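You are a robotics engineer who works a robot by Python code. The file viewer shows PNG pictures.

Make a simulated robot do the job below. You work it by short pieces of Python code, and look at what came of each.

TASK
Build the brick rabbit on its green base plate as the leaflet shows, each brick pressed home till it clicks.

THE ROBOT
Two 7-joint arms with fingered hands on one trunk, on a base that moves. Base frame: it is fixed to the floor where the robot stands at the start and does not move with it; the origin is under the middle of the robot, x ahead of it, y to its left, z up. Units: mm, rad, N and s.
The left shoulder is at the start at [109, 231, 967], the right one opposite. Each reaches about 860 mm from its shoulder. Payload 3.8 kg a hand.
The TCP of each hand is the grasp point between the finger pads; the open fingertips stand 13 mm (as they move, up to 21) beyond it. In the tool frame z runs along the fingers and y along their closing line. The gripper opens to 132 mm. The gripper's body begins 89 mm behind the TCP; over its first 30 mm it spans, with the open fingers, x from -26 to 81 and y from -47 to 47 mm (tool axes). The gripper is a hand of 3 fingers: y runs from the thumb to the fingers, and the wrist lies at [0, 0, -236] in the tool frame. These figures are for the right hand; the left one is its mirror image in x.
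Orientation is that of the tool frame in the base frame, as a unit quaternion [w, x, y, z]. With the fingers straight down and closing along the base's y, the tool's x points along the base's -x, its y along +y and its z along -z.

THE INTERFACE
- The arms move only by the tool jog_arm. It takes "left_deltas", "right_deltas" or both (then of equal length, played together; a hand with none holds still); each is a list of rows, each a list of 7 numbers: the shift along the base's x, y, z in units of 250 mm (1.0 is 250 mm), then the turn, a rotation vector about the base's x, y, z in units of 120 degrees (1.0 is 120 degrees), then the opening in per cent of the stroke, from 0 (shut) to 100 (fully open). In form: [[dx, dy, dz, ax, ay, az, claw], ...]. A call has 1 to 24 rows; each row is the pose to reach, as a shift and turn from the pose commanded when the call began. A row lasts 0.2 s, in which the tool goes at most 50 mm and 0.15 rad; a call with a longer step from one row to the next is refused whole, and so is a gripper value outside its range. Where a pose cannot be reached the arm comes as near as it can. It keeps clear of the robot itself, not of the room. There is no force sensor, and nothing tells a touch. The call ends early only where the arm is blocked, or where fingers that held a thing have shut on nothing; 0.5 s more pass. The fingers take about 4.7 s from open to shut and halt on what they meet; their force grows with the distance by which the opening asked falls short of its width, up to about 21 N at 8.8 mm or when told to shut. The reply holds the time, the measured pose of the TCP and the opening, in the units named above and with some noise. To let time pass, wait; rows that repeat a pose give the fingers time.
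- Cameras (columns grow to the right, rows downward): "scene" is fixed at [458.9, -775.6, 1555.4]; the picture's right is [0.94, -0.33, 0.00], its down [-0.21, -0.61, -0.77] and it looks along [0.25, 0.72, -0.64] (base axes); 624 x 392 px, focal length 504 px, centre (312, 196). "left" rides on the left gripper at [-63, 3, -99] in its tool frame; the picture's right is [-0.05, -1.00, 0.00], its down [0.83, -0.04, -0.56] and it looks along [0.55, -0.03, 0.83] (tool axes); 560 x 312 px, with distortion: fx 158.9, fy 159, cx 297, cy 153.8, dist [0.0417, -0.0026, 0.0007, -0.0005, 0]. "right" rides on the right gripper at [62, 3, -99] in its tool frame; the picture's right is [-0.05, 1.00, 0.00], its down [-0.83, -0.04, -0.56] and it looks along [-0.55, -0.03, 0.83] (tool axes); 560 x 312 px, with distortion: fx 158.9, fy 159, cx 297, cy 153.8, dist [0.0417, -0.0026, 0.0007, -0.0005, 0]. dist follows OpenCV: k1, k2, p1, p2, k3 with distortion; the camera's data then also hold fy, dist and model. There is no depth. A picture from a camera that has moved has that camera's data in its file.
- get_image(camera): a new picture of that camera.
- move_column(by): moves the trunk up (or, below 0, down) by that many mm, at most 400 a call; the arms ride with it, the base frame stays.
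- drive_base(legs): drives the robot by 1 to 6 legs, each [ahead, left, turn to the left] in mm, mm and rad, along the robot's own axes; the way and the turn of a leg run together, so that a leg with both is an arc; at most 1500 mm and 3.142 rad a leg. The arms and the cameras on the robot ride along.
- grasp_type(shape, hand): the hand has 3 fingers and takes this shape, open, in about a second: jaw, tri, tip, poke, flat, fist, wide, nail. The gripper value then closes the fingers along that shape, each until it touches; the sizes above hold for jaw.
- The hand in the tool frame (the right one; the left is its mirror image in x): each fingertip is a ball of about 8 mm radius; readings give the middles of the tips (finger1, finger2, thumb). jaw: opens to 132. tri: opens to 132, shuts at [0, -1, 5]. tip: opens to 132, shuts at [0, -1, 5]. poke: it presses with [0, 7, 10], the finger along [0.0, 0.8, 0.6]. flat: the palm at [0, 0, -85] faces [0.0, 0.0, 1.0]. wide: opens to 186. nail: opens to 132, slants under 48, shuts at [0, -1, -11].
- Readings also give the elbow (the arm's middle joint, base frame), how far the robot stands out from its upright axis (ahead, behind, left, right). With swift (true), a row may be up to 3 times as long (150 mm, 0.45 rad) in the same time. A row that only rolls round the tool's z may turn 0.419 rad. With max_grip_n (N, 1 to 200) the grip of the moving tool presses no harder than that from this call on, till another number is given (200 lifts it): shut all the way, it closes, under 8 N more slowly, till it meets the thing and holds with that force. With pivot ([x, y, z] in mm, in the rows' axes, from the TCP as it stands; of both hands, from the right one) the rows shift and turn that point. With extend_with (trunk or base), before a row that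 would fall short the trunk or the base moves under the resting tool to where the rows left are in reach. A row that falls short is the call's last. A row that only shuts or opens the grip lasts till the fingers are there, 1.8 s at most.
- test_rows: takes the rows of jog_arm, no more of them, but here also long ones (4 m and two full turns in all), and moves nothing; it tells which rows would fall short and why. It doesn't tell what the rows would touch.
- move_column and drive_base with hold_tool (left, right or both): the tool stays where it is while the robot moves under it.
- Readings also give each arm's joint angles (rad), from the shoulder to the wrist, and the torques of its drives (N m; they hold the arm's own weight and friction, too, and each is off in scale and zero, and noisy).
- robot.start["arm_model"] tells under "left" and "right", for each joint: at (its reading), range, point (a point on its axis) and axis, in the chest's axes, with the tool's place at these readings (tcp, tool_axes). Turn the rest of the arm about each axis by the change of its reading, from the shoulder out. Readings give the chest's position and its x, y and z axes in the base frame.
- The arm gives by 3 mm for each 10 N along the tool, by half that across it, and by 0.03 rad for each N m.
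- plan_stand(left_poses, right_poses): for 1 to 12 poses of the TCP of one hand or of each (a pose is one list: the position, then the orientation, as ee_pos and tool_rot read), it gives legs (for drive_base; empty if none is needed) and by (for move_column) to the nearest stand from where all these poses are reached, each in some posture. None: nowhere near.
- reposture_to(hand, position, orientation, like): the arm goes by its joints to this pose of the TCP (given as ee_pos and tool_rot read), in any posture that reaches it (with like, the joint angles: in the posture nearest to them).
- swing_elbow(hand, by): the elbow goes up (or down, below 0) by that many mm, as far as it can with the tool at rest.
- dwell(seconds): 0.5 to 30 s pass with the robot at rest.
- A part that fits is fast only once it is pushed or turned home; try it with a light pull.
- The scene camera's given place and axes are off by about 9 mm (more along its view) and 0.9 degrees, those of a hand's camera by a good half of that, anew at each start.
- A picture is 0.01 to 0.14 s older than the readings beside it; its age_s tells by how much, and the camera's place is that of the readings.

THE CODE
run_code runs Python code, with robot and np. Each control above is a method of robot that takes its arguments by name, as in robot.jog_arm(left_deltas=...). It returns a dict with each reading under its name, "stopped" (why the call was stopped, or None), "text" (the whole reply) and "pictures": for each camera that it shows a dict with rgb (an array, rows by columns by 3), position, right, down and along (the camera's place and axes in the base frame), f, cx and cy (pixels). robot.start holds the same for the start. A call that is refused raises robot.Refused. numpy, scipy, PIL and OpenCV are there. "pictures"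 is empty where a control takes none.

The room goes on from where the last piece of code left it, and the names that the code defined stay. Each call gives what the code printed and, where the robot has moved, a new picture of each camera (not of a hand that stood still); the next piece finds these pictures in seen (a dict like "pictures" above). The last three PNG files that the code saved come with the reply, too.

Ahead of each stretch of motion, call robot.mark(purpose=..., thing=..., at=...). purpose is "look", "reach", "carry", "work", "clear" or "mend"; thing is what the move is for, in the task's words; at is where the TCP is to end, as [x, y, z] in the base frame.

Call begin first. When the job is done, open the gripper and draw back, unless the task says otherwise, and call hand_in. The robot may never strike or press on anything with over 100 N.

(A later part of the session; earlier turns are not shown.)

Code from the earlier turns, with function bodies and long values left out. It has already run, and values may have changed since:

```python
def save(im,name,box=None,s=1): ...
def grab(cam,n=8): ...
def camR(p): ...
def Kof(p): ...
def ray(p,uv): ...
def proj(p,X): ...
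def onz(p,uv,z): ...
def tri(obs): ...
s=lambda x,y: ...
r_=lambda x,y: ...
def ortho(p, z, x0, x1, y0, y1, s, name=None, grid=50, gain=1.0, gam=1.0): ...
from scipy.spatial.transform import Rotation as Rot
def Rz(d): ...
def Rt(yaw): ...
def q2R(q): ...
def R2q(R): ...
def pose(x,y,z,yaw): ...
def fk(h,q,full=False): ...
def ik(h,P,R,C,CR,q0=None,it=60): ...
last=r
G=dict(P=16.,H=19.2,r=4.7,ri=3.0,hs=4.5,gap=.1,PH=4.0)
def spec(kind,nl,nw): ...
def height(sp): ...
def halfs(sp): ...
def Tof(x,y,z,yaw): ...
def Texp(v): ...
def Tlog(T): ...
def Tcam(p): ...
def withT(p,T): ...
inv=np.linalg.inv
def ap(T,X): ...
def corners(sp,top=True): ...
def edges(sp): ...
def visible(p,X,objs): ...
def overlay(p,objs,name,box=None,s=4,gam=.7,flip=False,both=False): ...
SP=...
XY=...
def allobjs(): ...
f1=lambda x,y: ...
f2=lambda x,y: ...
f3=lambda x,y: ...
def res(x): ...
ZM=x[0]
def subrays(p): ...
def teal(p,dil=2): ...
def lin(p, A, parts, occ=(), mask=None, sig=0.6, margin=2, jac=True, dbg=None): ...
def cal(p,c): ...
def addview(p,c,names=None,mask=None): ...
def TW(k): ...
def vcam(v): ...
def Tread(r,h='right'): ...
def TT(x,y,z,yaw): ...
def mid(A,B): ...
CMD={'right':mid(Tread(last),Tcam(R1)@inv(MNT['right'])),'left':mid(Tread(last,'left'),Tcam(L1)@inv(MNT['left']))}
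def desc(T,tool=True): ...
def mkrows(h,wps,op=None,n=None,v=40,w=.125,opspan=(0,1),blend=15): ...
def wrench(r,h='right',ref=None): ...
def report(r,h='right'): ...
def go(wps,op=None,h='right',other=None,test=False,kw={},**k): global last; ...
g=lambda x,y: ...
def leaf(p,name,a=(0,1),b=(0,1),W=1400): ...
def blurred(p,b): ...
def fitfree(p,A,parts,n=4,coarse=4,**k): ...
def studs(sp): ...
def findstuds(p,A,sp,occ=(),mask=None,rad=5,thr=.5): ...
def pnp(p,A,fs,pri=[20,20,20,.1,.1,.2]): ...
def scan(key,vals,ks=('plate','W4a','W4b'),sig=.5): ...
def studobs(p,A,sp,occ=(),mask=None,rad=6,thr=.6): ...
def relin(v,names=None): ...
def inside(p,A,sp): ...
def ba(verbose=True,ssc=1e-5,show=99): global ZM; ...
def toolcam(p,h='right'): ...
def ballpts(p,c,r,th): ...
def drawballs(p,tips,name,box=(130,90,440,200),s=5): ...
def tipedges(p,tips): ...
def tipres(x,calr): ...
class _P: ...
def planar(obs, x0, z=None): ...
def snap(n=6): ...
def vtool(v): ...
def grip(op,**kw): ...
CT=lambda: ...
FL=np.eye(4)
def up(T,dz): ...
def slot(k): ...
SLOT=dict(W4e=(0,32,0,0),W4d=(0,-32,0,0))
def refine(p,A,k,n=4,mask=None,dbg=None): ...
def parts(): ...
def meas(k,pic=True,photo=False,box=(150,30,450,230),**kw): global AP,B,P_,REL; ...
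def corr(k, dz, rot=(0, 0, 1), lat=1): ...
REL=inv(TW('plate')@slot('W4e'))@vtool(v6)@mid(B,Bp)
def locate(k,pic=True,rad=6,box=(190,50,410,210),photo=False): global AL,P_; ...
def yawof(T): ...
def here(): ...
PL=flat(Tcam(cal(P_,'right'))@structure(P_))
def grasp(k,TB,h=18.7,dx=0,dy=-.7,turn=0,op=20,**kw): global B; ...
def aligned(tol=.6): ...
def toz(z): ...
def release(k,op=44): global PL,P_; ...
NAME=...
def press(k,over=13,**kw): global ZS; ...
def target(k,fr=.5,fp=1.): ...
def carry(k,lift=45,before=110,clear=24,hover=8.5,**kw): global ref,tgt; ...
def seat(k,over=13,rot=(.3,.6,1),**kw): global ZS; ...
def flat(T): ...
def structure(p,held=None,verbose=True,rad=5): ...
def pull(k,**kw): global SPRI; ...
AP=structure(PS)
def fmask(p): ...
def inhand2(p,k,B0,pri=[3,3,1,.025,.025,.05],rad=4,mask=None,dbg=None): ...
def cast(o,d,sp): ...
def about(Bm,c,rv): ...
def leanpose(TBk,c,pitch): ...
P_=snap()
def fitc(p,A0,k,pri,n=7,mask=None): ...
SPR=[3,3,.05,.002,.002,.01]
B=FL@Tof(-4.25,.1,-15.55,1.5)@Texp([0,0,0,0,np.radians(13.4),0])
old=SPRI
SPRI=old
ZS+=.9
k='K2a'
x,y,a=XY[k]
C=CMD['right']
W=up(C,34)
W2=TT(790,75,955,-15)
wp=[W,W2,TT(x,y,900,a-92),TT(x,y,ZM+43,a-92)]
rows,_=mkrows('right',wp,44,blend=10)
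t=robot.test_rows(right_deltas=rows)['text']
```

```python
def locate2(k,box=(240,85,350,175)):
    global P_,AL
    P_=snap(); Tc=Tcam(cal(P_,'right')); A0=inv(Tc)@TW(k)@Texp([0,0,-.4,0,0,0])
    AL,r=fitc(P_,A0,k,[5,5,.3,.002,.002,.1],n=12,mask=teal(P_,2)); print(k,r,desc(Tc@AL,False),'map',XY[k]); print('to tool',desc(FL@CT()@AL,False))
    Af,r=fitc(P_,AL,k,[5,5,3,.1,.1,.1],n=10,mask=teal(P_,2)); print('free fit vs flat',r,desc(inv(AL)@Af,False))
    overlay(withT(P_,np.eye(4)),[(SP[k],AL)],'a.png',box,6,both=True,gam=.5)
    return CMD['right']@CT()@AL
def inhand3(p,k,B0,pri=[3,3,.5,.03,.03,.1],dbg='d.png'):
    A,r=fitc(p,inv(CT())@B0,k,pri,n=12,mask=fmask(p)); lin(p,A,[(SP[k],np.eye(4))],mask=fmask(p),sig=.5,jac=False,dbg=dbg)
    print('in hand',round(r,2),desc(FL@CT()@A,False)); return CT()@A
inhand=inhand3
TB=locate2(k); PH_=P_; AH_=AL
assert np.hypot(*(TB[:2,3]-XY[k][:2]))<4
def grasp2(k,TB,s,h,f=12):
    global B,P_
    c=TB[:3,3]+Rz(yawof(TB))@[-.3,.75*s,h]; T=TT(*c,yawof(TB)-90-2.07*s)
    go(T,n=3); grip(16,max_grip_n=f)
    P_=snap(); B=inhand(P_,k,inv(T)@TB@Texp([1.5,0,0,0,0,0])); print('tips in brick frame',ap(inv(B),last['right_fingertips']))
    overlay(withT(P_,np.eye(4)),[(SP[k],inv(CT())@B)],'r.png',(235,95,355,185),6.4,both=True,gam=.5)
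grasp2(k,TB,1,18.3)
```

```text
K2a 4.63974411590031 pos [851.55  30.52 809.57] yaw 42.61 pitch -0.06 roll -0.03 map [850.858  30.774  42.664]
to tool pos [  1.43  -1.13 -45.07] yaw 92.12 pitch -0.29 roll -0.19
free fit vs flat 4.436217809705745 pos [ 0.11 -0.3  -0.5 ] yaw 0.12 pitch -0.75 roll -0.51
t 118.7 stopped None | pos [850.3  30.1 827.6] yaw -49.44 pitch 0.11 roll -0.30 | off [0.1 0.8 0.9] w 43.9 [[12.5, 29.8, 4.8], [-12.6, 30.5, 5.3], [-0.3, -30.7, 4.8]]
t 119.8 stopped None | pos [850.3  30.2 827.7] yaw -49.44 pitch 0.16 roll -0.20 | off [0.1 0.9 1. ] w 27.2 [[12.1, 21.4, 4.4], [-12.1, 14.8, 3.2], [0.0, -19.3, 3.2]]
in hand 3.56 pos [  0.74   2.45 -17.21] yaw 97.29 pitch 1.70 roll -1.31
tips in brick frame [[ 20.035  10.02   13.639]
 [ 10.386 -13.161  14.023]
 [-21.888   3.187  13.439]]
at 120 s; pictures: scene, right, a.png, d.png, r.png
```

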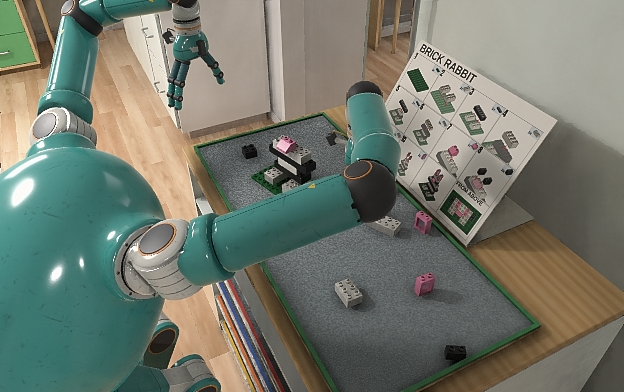

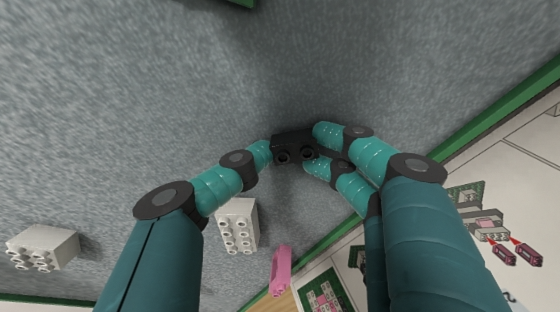

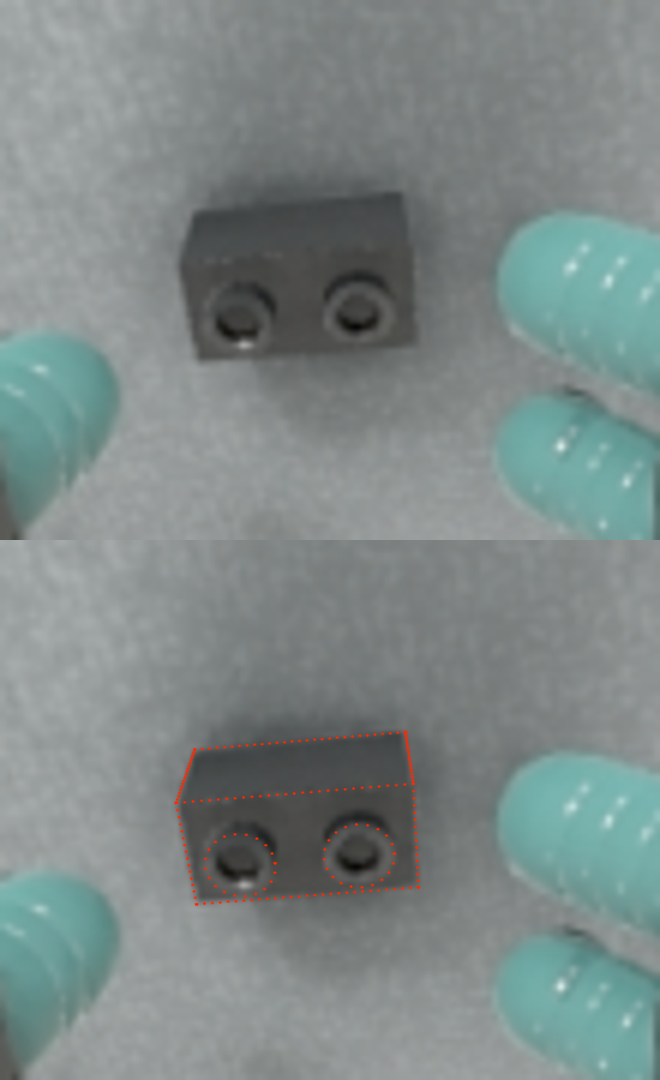

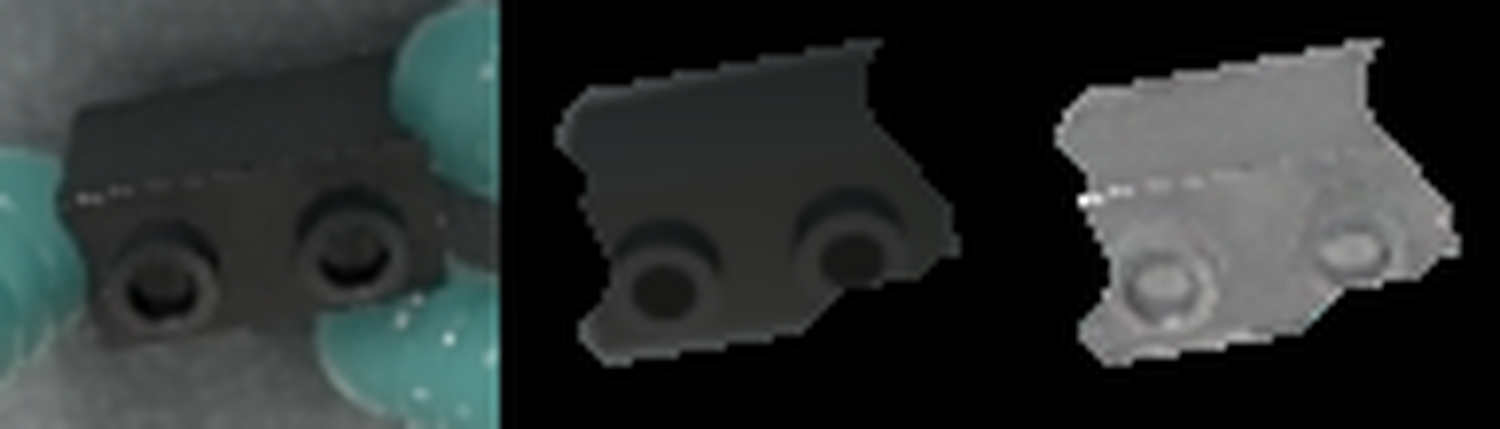

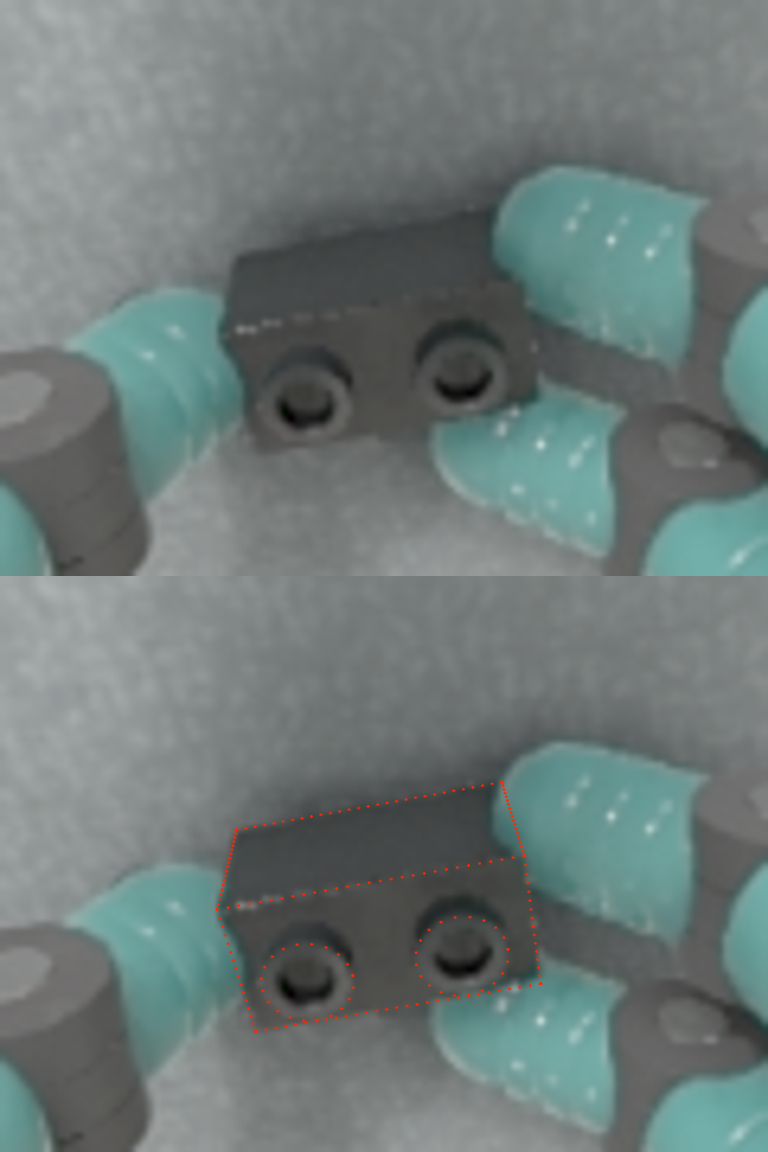

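```python
tgt=target(k); Pg=P_
robot.mark(purpose='carry',thing=NAME[k],at=tgt[:3,3].round().tolist())
go(up(CMD['right'],25),n=3)
P_=snap(); B=inhand(P_,k,B); print('tips in brick frame',ap(inv(B),last['right_fingertips']))
a=Pg['rgb'][105:190,250:335]; b=P_['rgb'][105:190,250:335]; save(255*(np.concatenate([a,b],1)/200)**.6,'r.png',s=9)
```

```text
t 120.8 stopped None | pos [850.   31.4 851.9] yaw -49.44 pitch 0.16 roll -0.20 | off [-0.2  2.1  0.2] w 26.7 [[12.2, 24.1, 4.7], [-11.8, 15.8, 4.5], [0.0, -19.3, 3.2]]
in hand 5.68 pos [  0.33   2.54 -16.87] yaw 97.65 pitch 1.53 roll -1.39
tips in brick frame [[ 22.703   9.233  13.004]
 [ 11.28  -13.439  12.35 ]
 [-21.959   2.914  13.162]]
at 121 s; pictures: scene, right, d.png, r.png
```

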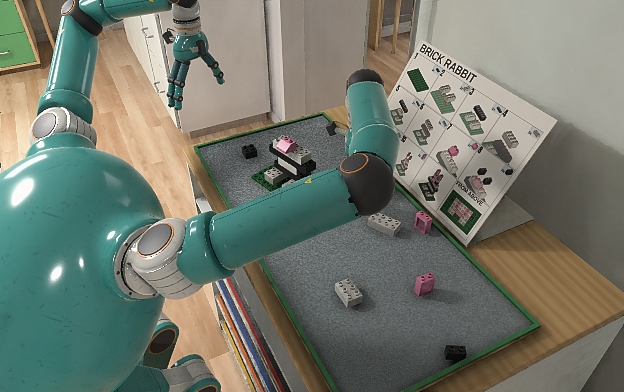

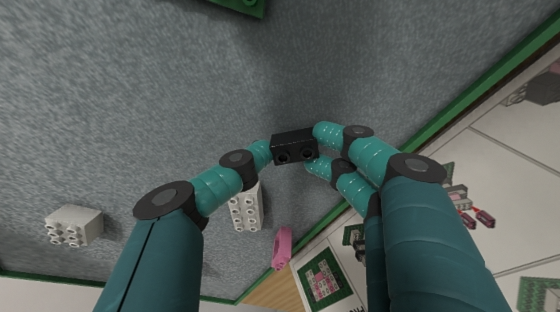

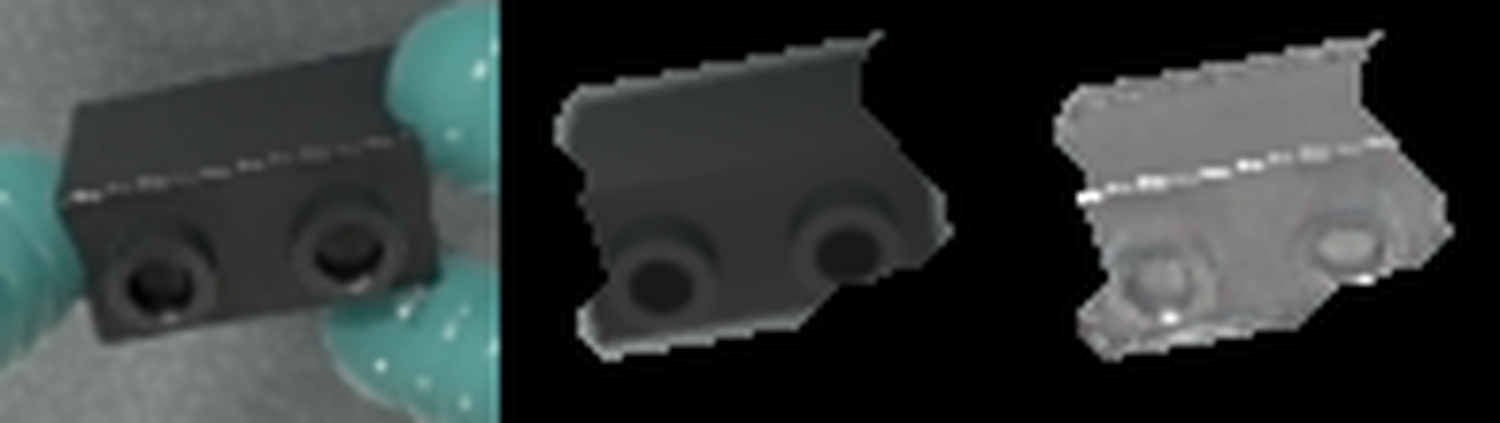

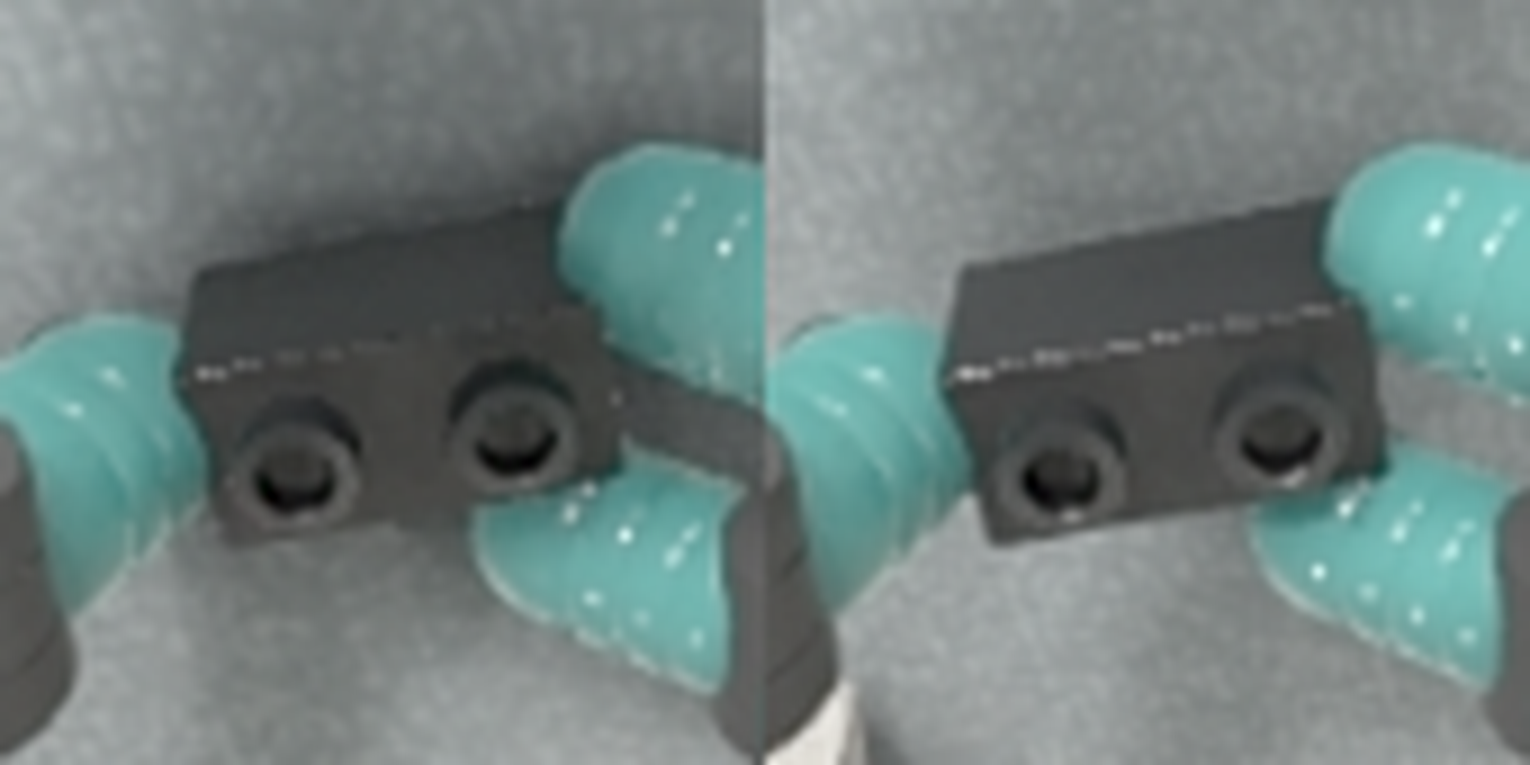

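```python
def shift(T,d): T=T.copy(); T[:3,3]+=PL[:3,:3]@np.array(d,float); return T
def halftilt(Bm,k,f=.5):
    top=Texp([0,0,height(SP[k])*.7,0,0,0]); M=FL@Bm@top; R=M[:3,:3]; ya=yawof(M)
    M[:3,:3]=Rot.from_rotvec(Rot.from_matrix(R@Rz(-ya)).as_rotvec()*f).as_matrix()@Rz(ya); return FL@M@inv(top)
B=halftilt(B,k); B=inhand(P_,k,FL@up(FL@B,-17.7-(FL@B)[2,3]),pri=[3,3,.1,.003,.003,.1]); B_ref=B
tgt=target(k,1,1); print(desc(tgt)); C=CMD['right']
W=up(C,960-C[2,3]); W[:3,3]+=[-25,22,0]
go([W,shift(tgt,[20,-40,37]),shift(tgt,[0,2.5,36]),shift(tgt,[0,2.5,9])],blend=6,v=32); ref=last
SPR=[3,3,.05,.002,.002,.03]; BOX=(200,10,390,200)
meas(k,box=BOX,pri=SPR)
```

```text
in hand 5.75 pos [  0.61   2.61 -17.6 ] yaw 98.10 pitch 0.93 roll -0.70
pos [716.88 159.56 929.72] yaw -74.17 pitch 0.82 roll 0.83
t 123.5 stopped None | pos [715.  161.7 938.3] yaw -73.90 pitch 0.92 roll 0.46 | off [-0.9 -0.1 -0.4] w 26.6 [[11.7, 22.1, 5.1], [-12.1, 17.3, 4.6], [0.0, -19.3, 3.2]]
in hand 8.86 pos [  0.66   2.55 -17.6 ] yaw 99.16 pitch 0.94 roll -0.60
plate 0.1 pos [716.29 130.88 809.69] yaw 24.06 pitch 0.01 roll 0.04 {'plate': (12, [0.04, -0.06]), 'W4e': (2, [-0.01, 0.09]), 'K8': (2, [0.07, -0.0]), 'W6': (5, [-0.11, -0.01]), 'S': (2, [0.16, 0.09])}
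REL pos [-2.08  3.77  8.95] yaw 1.22 pitch 0.34 roll 0.15
at 123 s; pictures: scene, right, d.png, r.png
```

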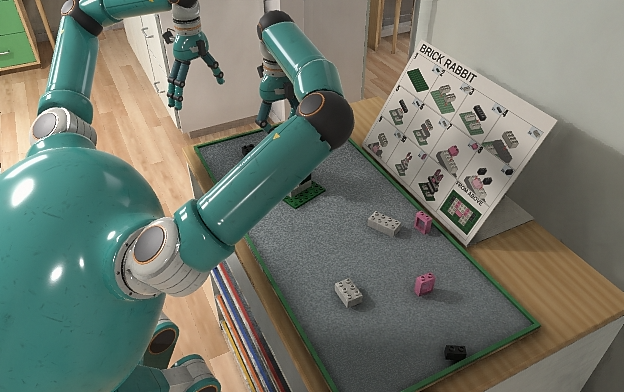

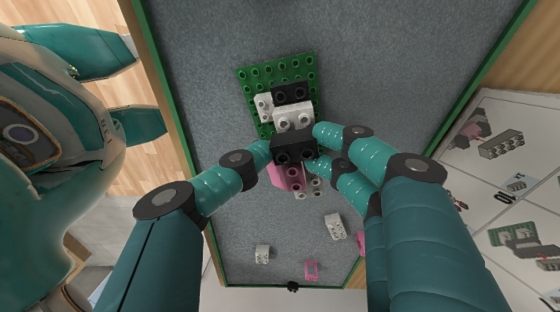

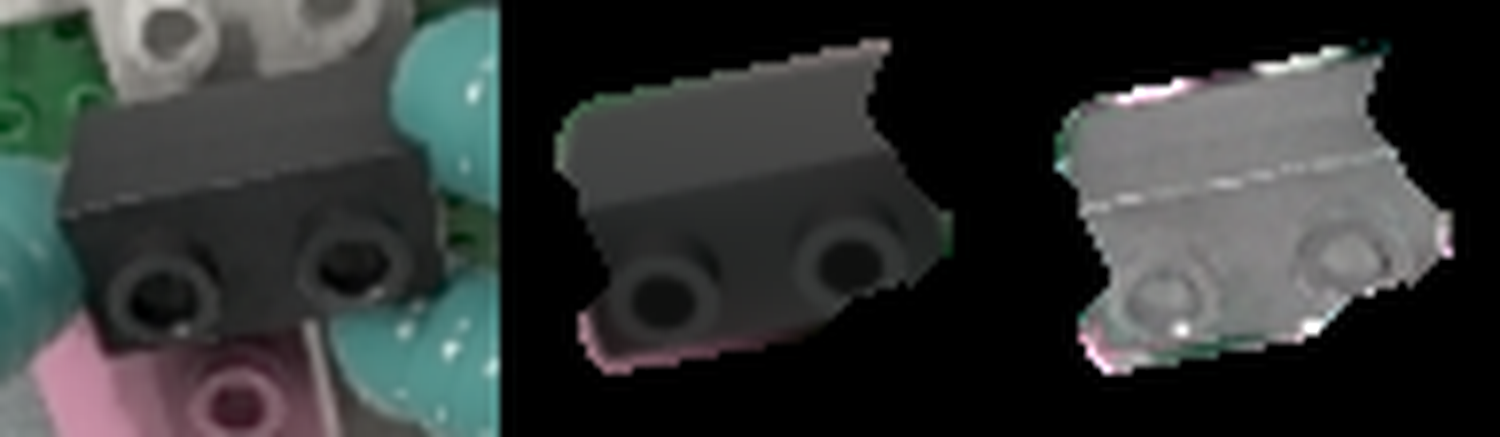

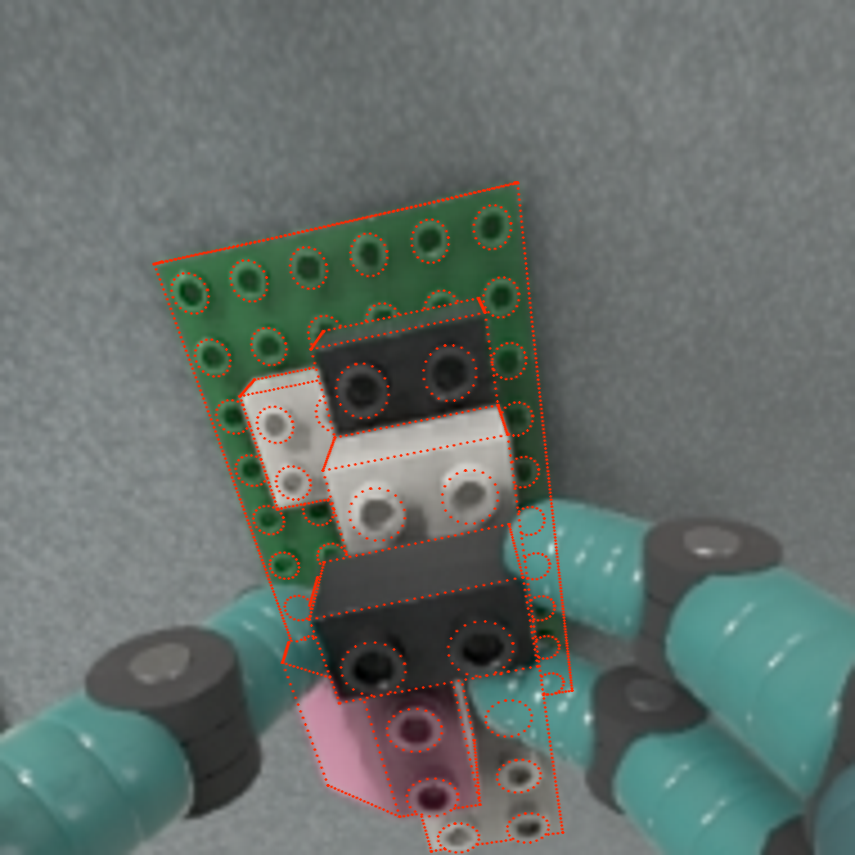

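```python
ZS_=CMD['right'][2,3]-REL[2,3]
go(shift(corr(k,5.2-REL[2,3]),[0,.3,0]),n=2); meas(k,pic=False,pri=SPR)
if aligned(1.5) or np.hypot(*REL[:2,3])<1.5:
    go(corr(k,3.4-REL[2,3]),n=1); meas(k,box=BOX,pri=SPR)
```

```text
t 124.2 stopped None | pos [719.3 162.1 934.2] yaw -75.29 pitch 0.83 roll 0.52 | off [ 0.1  2.5 -0.8] w 26.6 [[11.7, 22.1, 5.1], [-12.1, 17.3, 4.6], [0.0, -19.3, 3.2]]
in hand 7.69 pos [  0.74   2.49 -17.6 ] yaw 98.20 pitch 0.97 roll -0.58
plate 0.1 pos [717.43 131.92 809.27] yaw 24.00 pitch -0.09 roll -0.08 {'plate': (14, [0.03, -0.03]), 'W4e': (2, [-0.03, 0.07]), 'K8': (2, [0.13, 0.14]), 'W6': (5, [-0.05, 0.0]), 'S': (2, [-0.03, 0.06])}
REL pos [0.66 0.79 5.23] yaw -1.07 pitch 0.39 roll 0.20
t 124.7 stopped None | pos [718.6 159.7 933.3] yaw -74.22 pitch 0.83 roll 0.52 | off [-0.3  1.2  0.2] w 26.6 [[11.7, 22.1, 5.1], [-12.1, 17.3, 4.6], [0.0, -19.3, 3.2]]
in hand 7.53 pos [  0.55   2.45 -17.59] yaw 98.27 pitch 1.02 roll -0.43
plate 0.077 pos [716.55 131.61 810.11] yaw 24.07 pitch -0.10 roll -0.01 {'plate': (14, [-0.01, -0.05]), 'W4e': (2, [0.06, 0.04]), 'K8': (2, [0.18, 0.06]), 'W6': (5, [-0.04, 0.04]), 'S': (2, [-0.05, 0.1])}
REL pos [ 0.31 -1.05  3.38] yaw 0.02 pitch 0.45 roll 0.33
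at 125 s; pictures: scene, right, d.png, r.png
```

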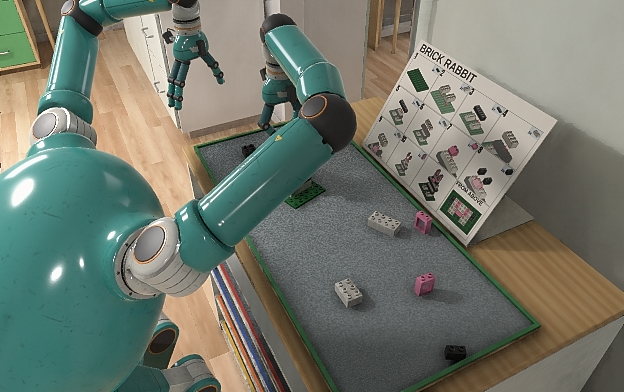

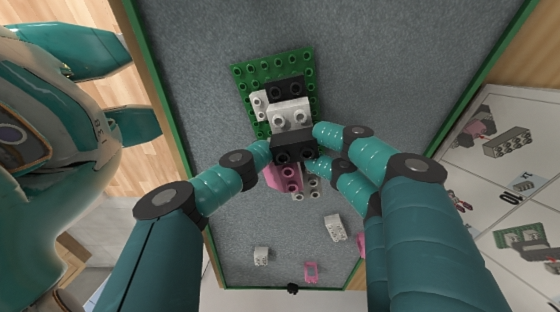

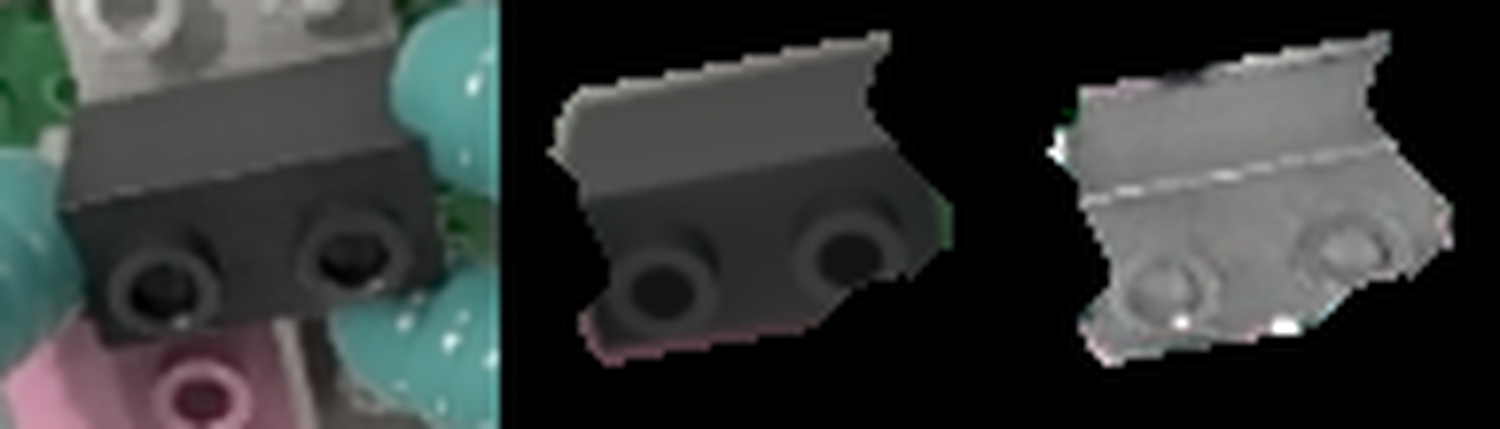

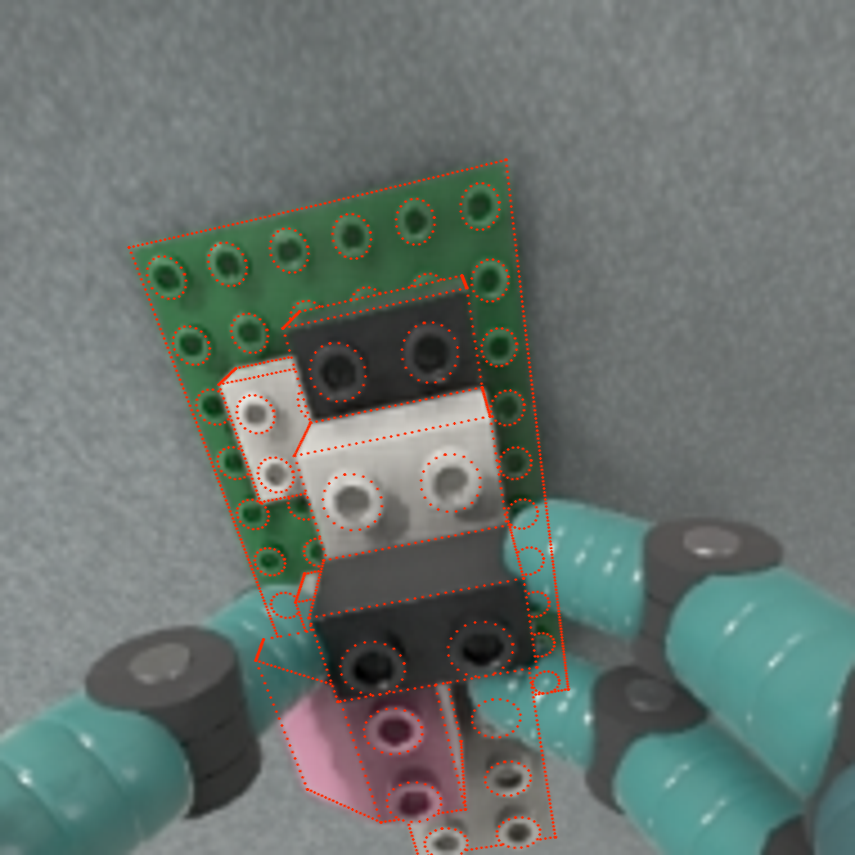

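```python
REL[1,3]*=.65
press(k,6,pri=SPR); ZS=ZS_
overlay(withT(P_,np.eye(4)),[(s_,AP@T) for s_,T in parts()]+[(SP[k],AP@slot(k))],'a.png',(235,70,355,210),6.4,both=True,gam=.55)
```

```text
t 126.0 stopped None | pos [719.1 162.  931. ] yaw -74.21 pitch 1.04 roll 0.80 | off [0.8 3.  7.2] w 26.6 [[11.7, 22.1, 5.1], [-11.8, 16.0, 4.5], [0.0, -19.3, 3.2]]
F [ 0.414 -2.055 -8.584 -0.137 -0.121  0.013]
in hand 12.47 pos [ -0.     1.56 -17.58] yaw 98.18 pitch 1.03 roll -0.48
plate 0.102 pos [717.34 131.94 810.64] yaw 24.16 pitch -0.12 roll -0.08 {'plate': (12, [-0.02, 0.0]), 'W4e': (2, [0.05, 0.11]), 'K8': (2, [0.12, 0.05]), 'W6': (5, [-0.02, -0.05]), 'S': (2, [-0.0, 0.11])}
REL pos [-0.87  2.72 -0.84] yaw -0.18 pitch 0.23 roll 0.59
at 126 s; pictures: scene, right, d.png, r.png, a.png
```

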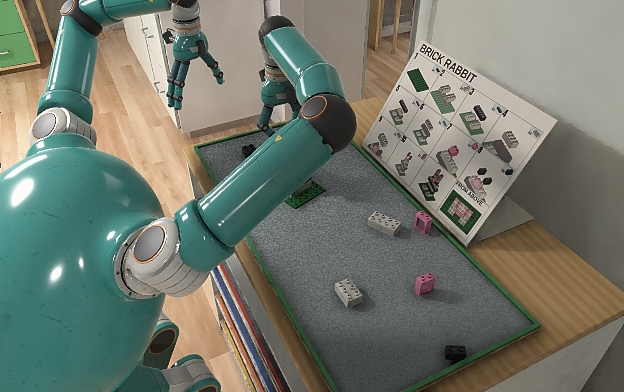

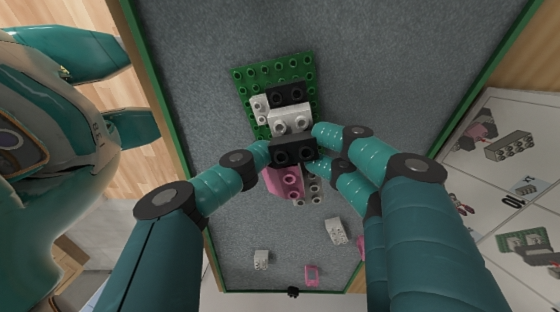

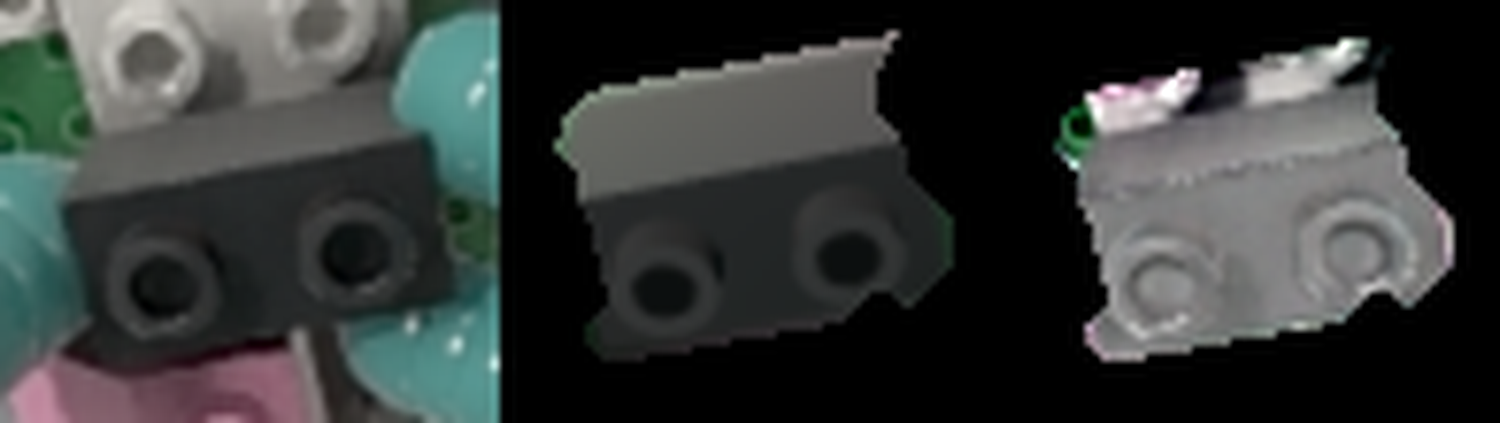

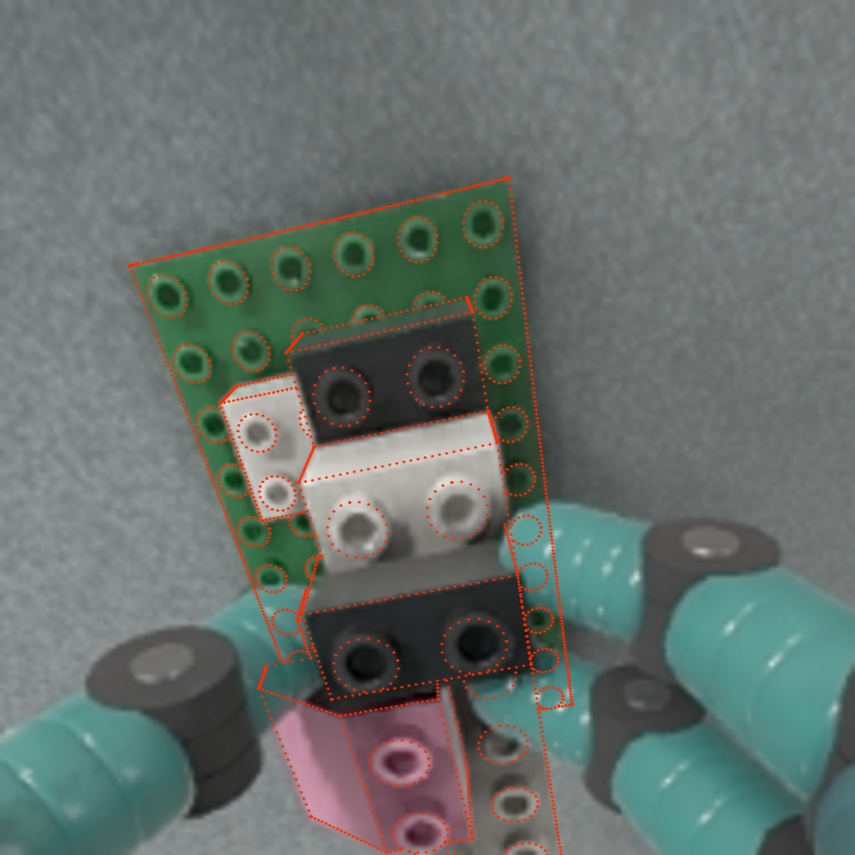

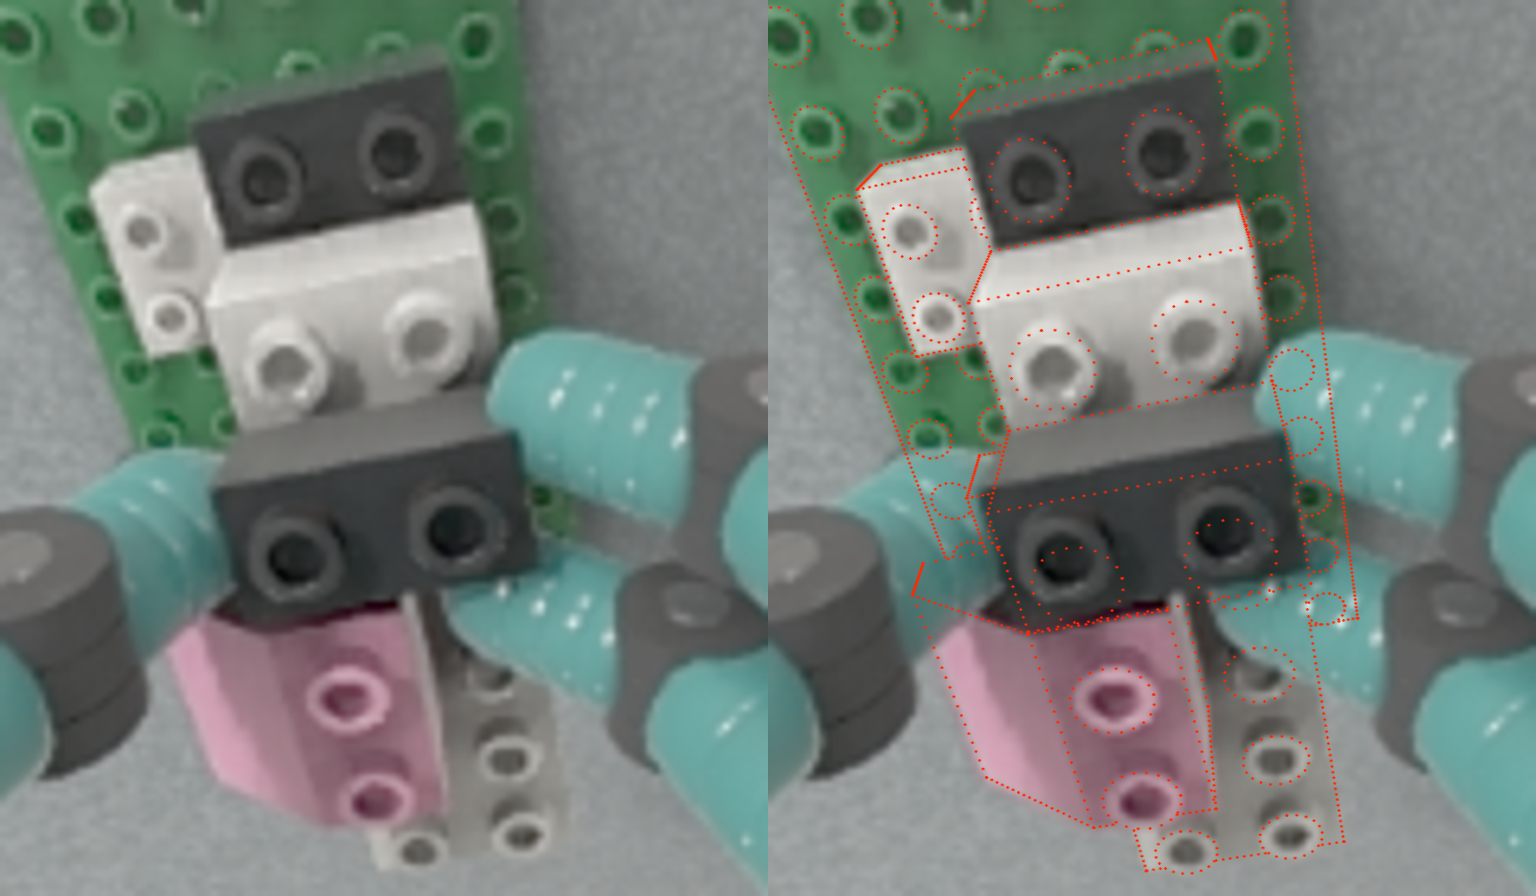

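```python
for r0 in [-8,-13]:
    Bt=inhand(P_,k,about(B,[0,0,22],[r0,0,0]),pri=[5,5,2,.1,.05,.1]); print(desc(inv(AP@slot(k))@inv(CT())@Bt,False))
print('tips in slot frame',ap(inv(AP@slot(k))@inv(CT()),last['right_fingertips']))
overlay(withT(P_,np.eye(4)),[(s_,AP@T) for s_,T in parts()]+[(SP[k],inv(CT())@Bt)],'a.png',(235,100,355,200),6.4,both=True,gam=.55)
L6=grab('left'); save(255*(L6['rgb'][::-1,::-1]/255)**.7,'l.png',(215,10,295,100),9)
```

```text
in hand 7.32 pos [  3.71   1.36 -15.37] yaw 96.77 pitch 3.42 roll -12.77
pos [-1.64 -0.97  1.29] yaw -1.55 pitch 2.64 roll -11.67
in hand 6.95 pos [  3.68   1.24 -15.35] yaw 96.62 pitch 3.67 roll -12.69
pos [-1.75 -0.92  1.31] yaw -1.69 pitch 2.89 roll -11.59
tips in slot frame [[ 20.973  11.059  12.108]
 [ 11.51  -11.307  12.157]
 [-21.711   5.487  13.302]]
at 126 s; pictures: d.png, a.png, l.png
```

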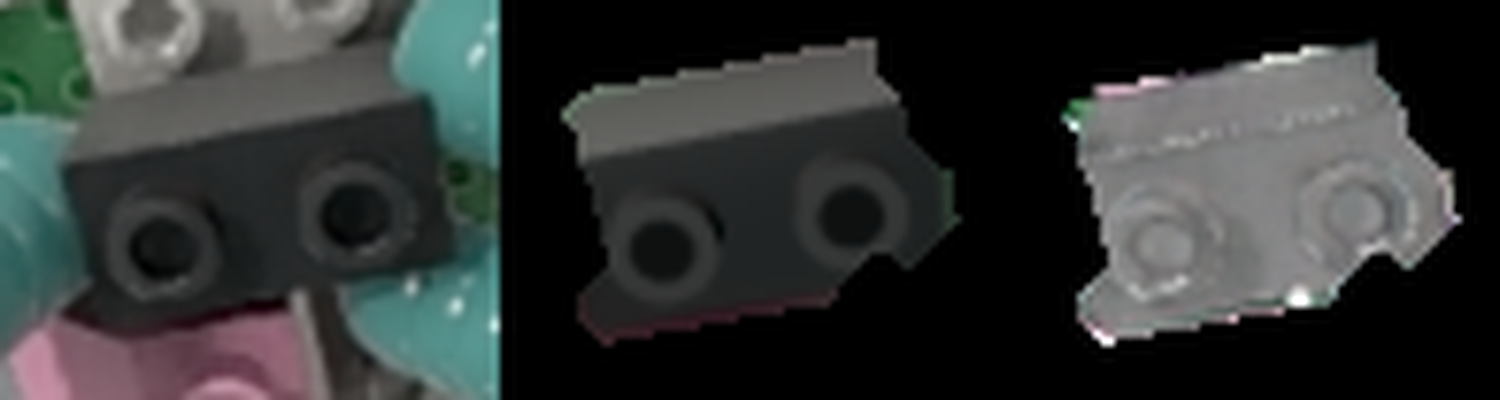

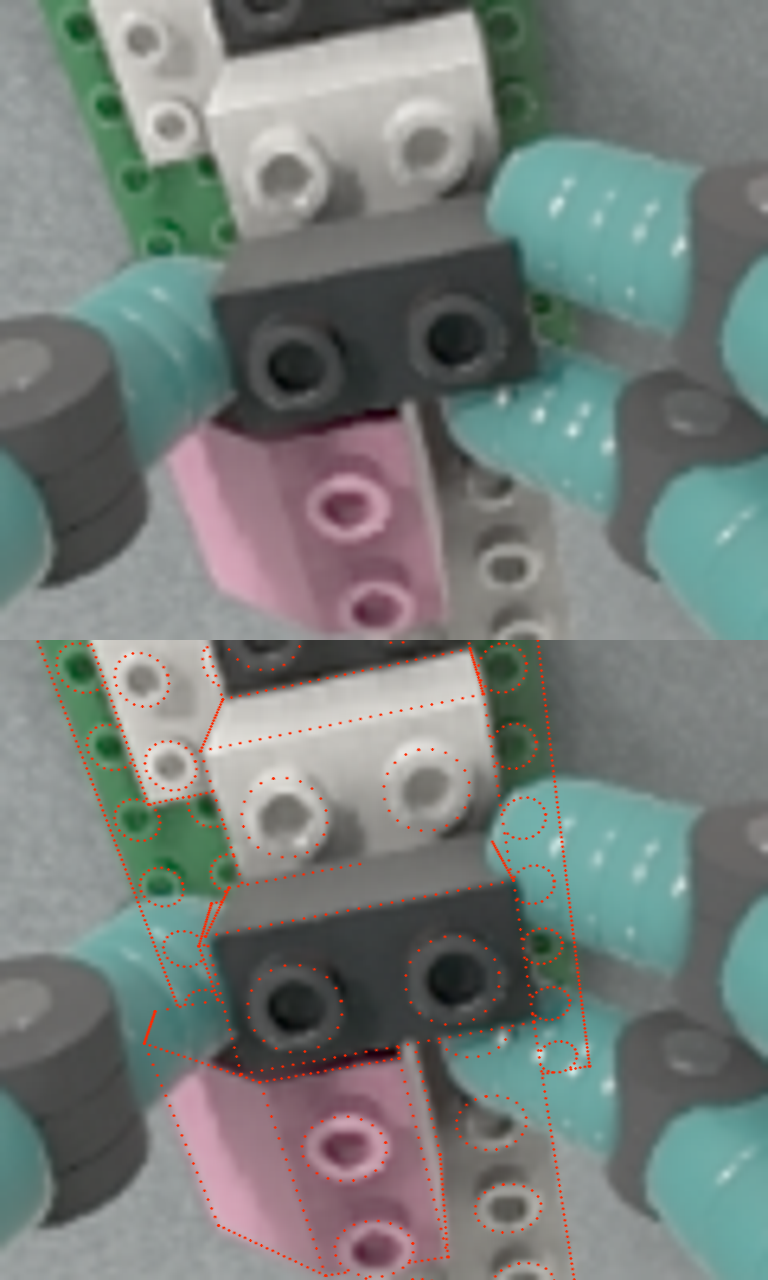

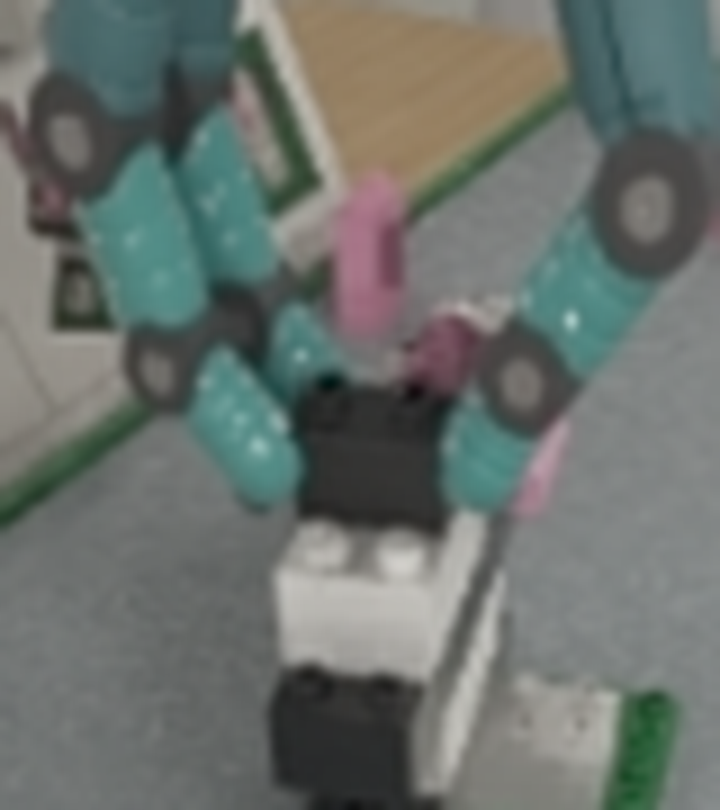

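```python
B=Bt
def multi(k,rolls=(0,5,10),pri=[3,3,1.5,.06,.04,.06]):
    global B,P_,AP,REL
    P_=snap(); best=None
    for r0 in rolls:
        A,r=fitc(P_,inv(CT())@about(B,[0,0,20],[r0,0,0]),k,pri,n=14,mask=fmask(P_)); print('  ',r0,round(r,2),desc(FL@CT()@A,False))
        if best is None or r<best[0]: best=(r,A)
    AB=best[1]; B=CT()@AB; AP=structure(P_,(SP[k],AB)); REL=inv(AP@slot(k))@AB; print('REL',desc(REL,False),'top',ap(REL,[0,0,height(SP[k])+4.4]))
    print('tips in slot frame',ap(inv(AP@slot(k))@inv(CT()),last['right_fingertips']).round(1).tolist())
    overlay(withT(P_,np.eye(4)),[(s_,AP@T) for s_,T in parts()]+[(SP[k],AP@slot(k))],'a.png',(235,70,355,210),6.4,both=True,gam=.55)
robot.mark(purpose='mend',thing=NAME[k],at=tgt[:3,3].round().tolist())
go(shift(CMD['right'],[.8,-4.5,1.5]),n=4); print('F',wrench(last,ref=ref))
multi(k)
```

```text
t 127.0 stopped None | pos [719.6 158.7 928.4] yaw -74.14 pitch 1.17 roll 0.98 | off [-1.3  3.5  3.1] w 26.4 [[11.7, 22.1, 5.1], [-11.8, 16.0, 4.5], [0.0, -19.3, 3.2]]
F [ 3.126 -2.734 -4.761 -0.158  0.105  0.031]
   0 9.38 pos [  1.36   0.54 -16.12] yaw 96.01 pitch 3.91 roll -4.07
   5 9.44 pos [  1.22   0.53 -15.95] yaw 95.99 pitch 3.94 roll -4.00
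   10 9.49 pos [  1.12   0.7  -15.75] yaw 96.09 pitch 3.64 roll -4.06
plate 0.109 pos [716.96 131.06 810.2 ] yaw 24.14 pitch -0.06 roll -0.14 {'plate': (13, [-0.03, -0.04]), 'W4e': (2, [0.01, -0.02]), 'K8': (2, [0.23, 0.07]), 'W6': (5, [-0.09, 0.03]), 'S': (2, [-0.01, 0.07])}
REL pos [-1.72 -1.52 -0.28] yaw -2.21 pitch 2.92 roll -2.92 top [-0.47  -0.363 23.261]
tips in slot frame [[21.3, 8.1, 11.3], [11.9, -14.3, 11.3], [-21.4, 2.4, 12.4]]
at 127 s; pictures: scene, a.png
```

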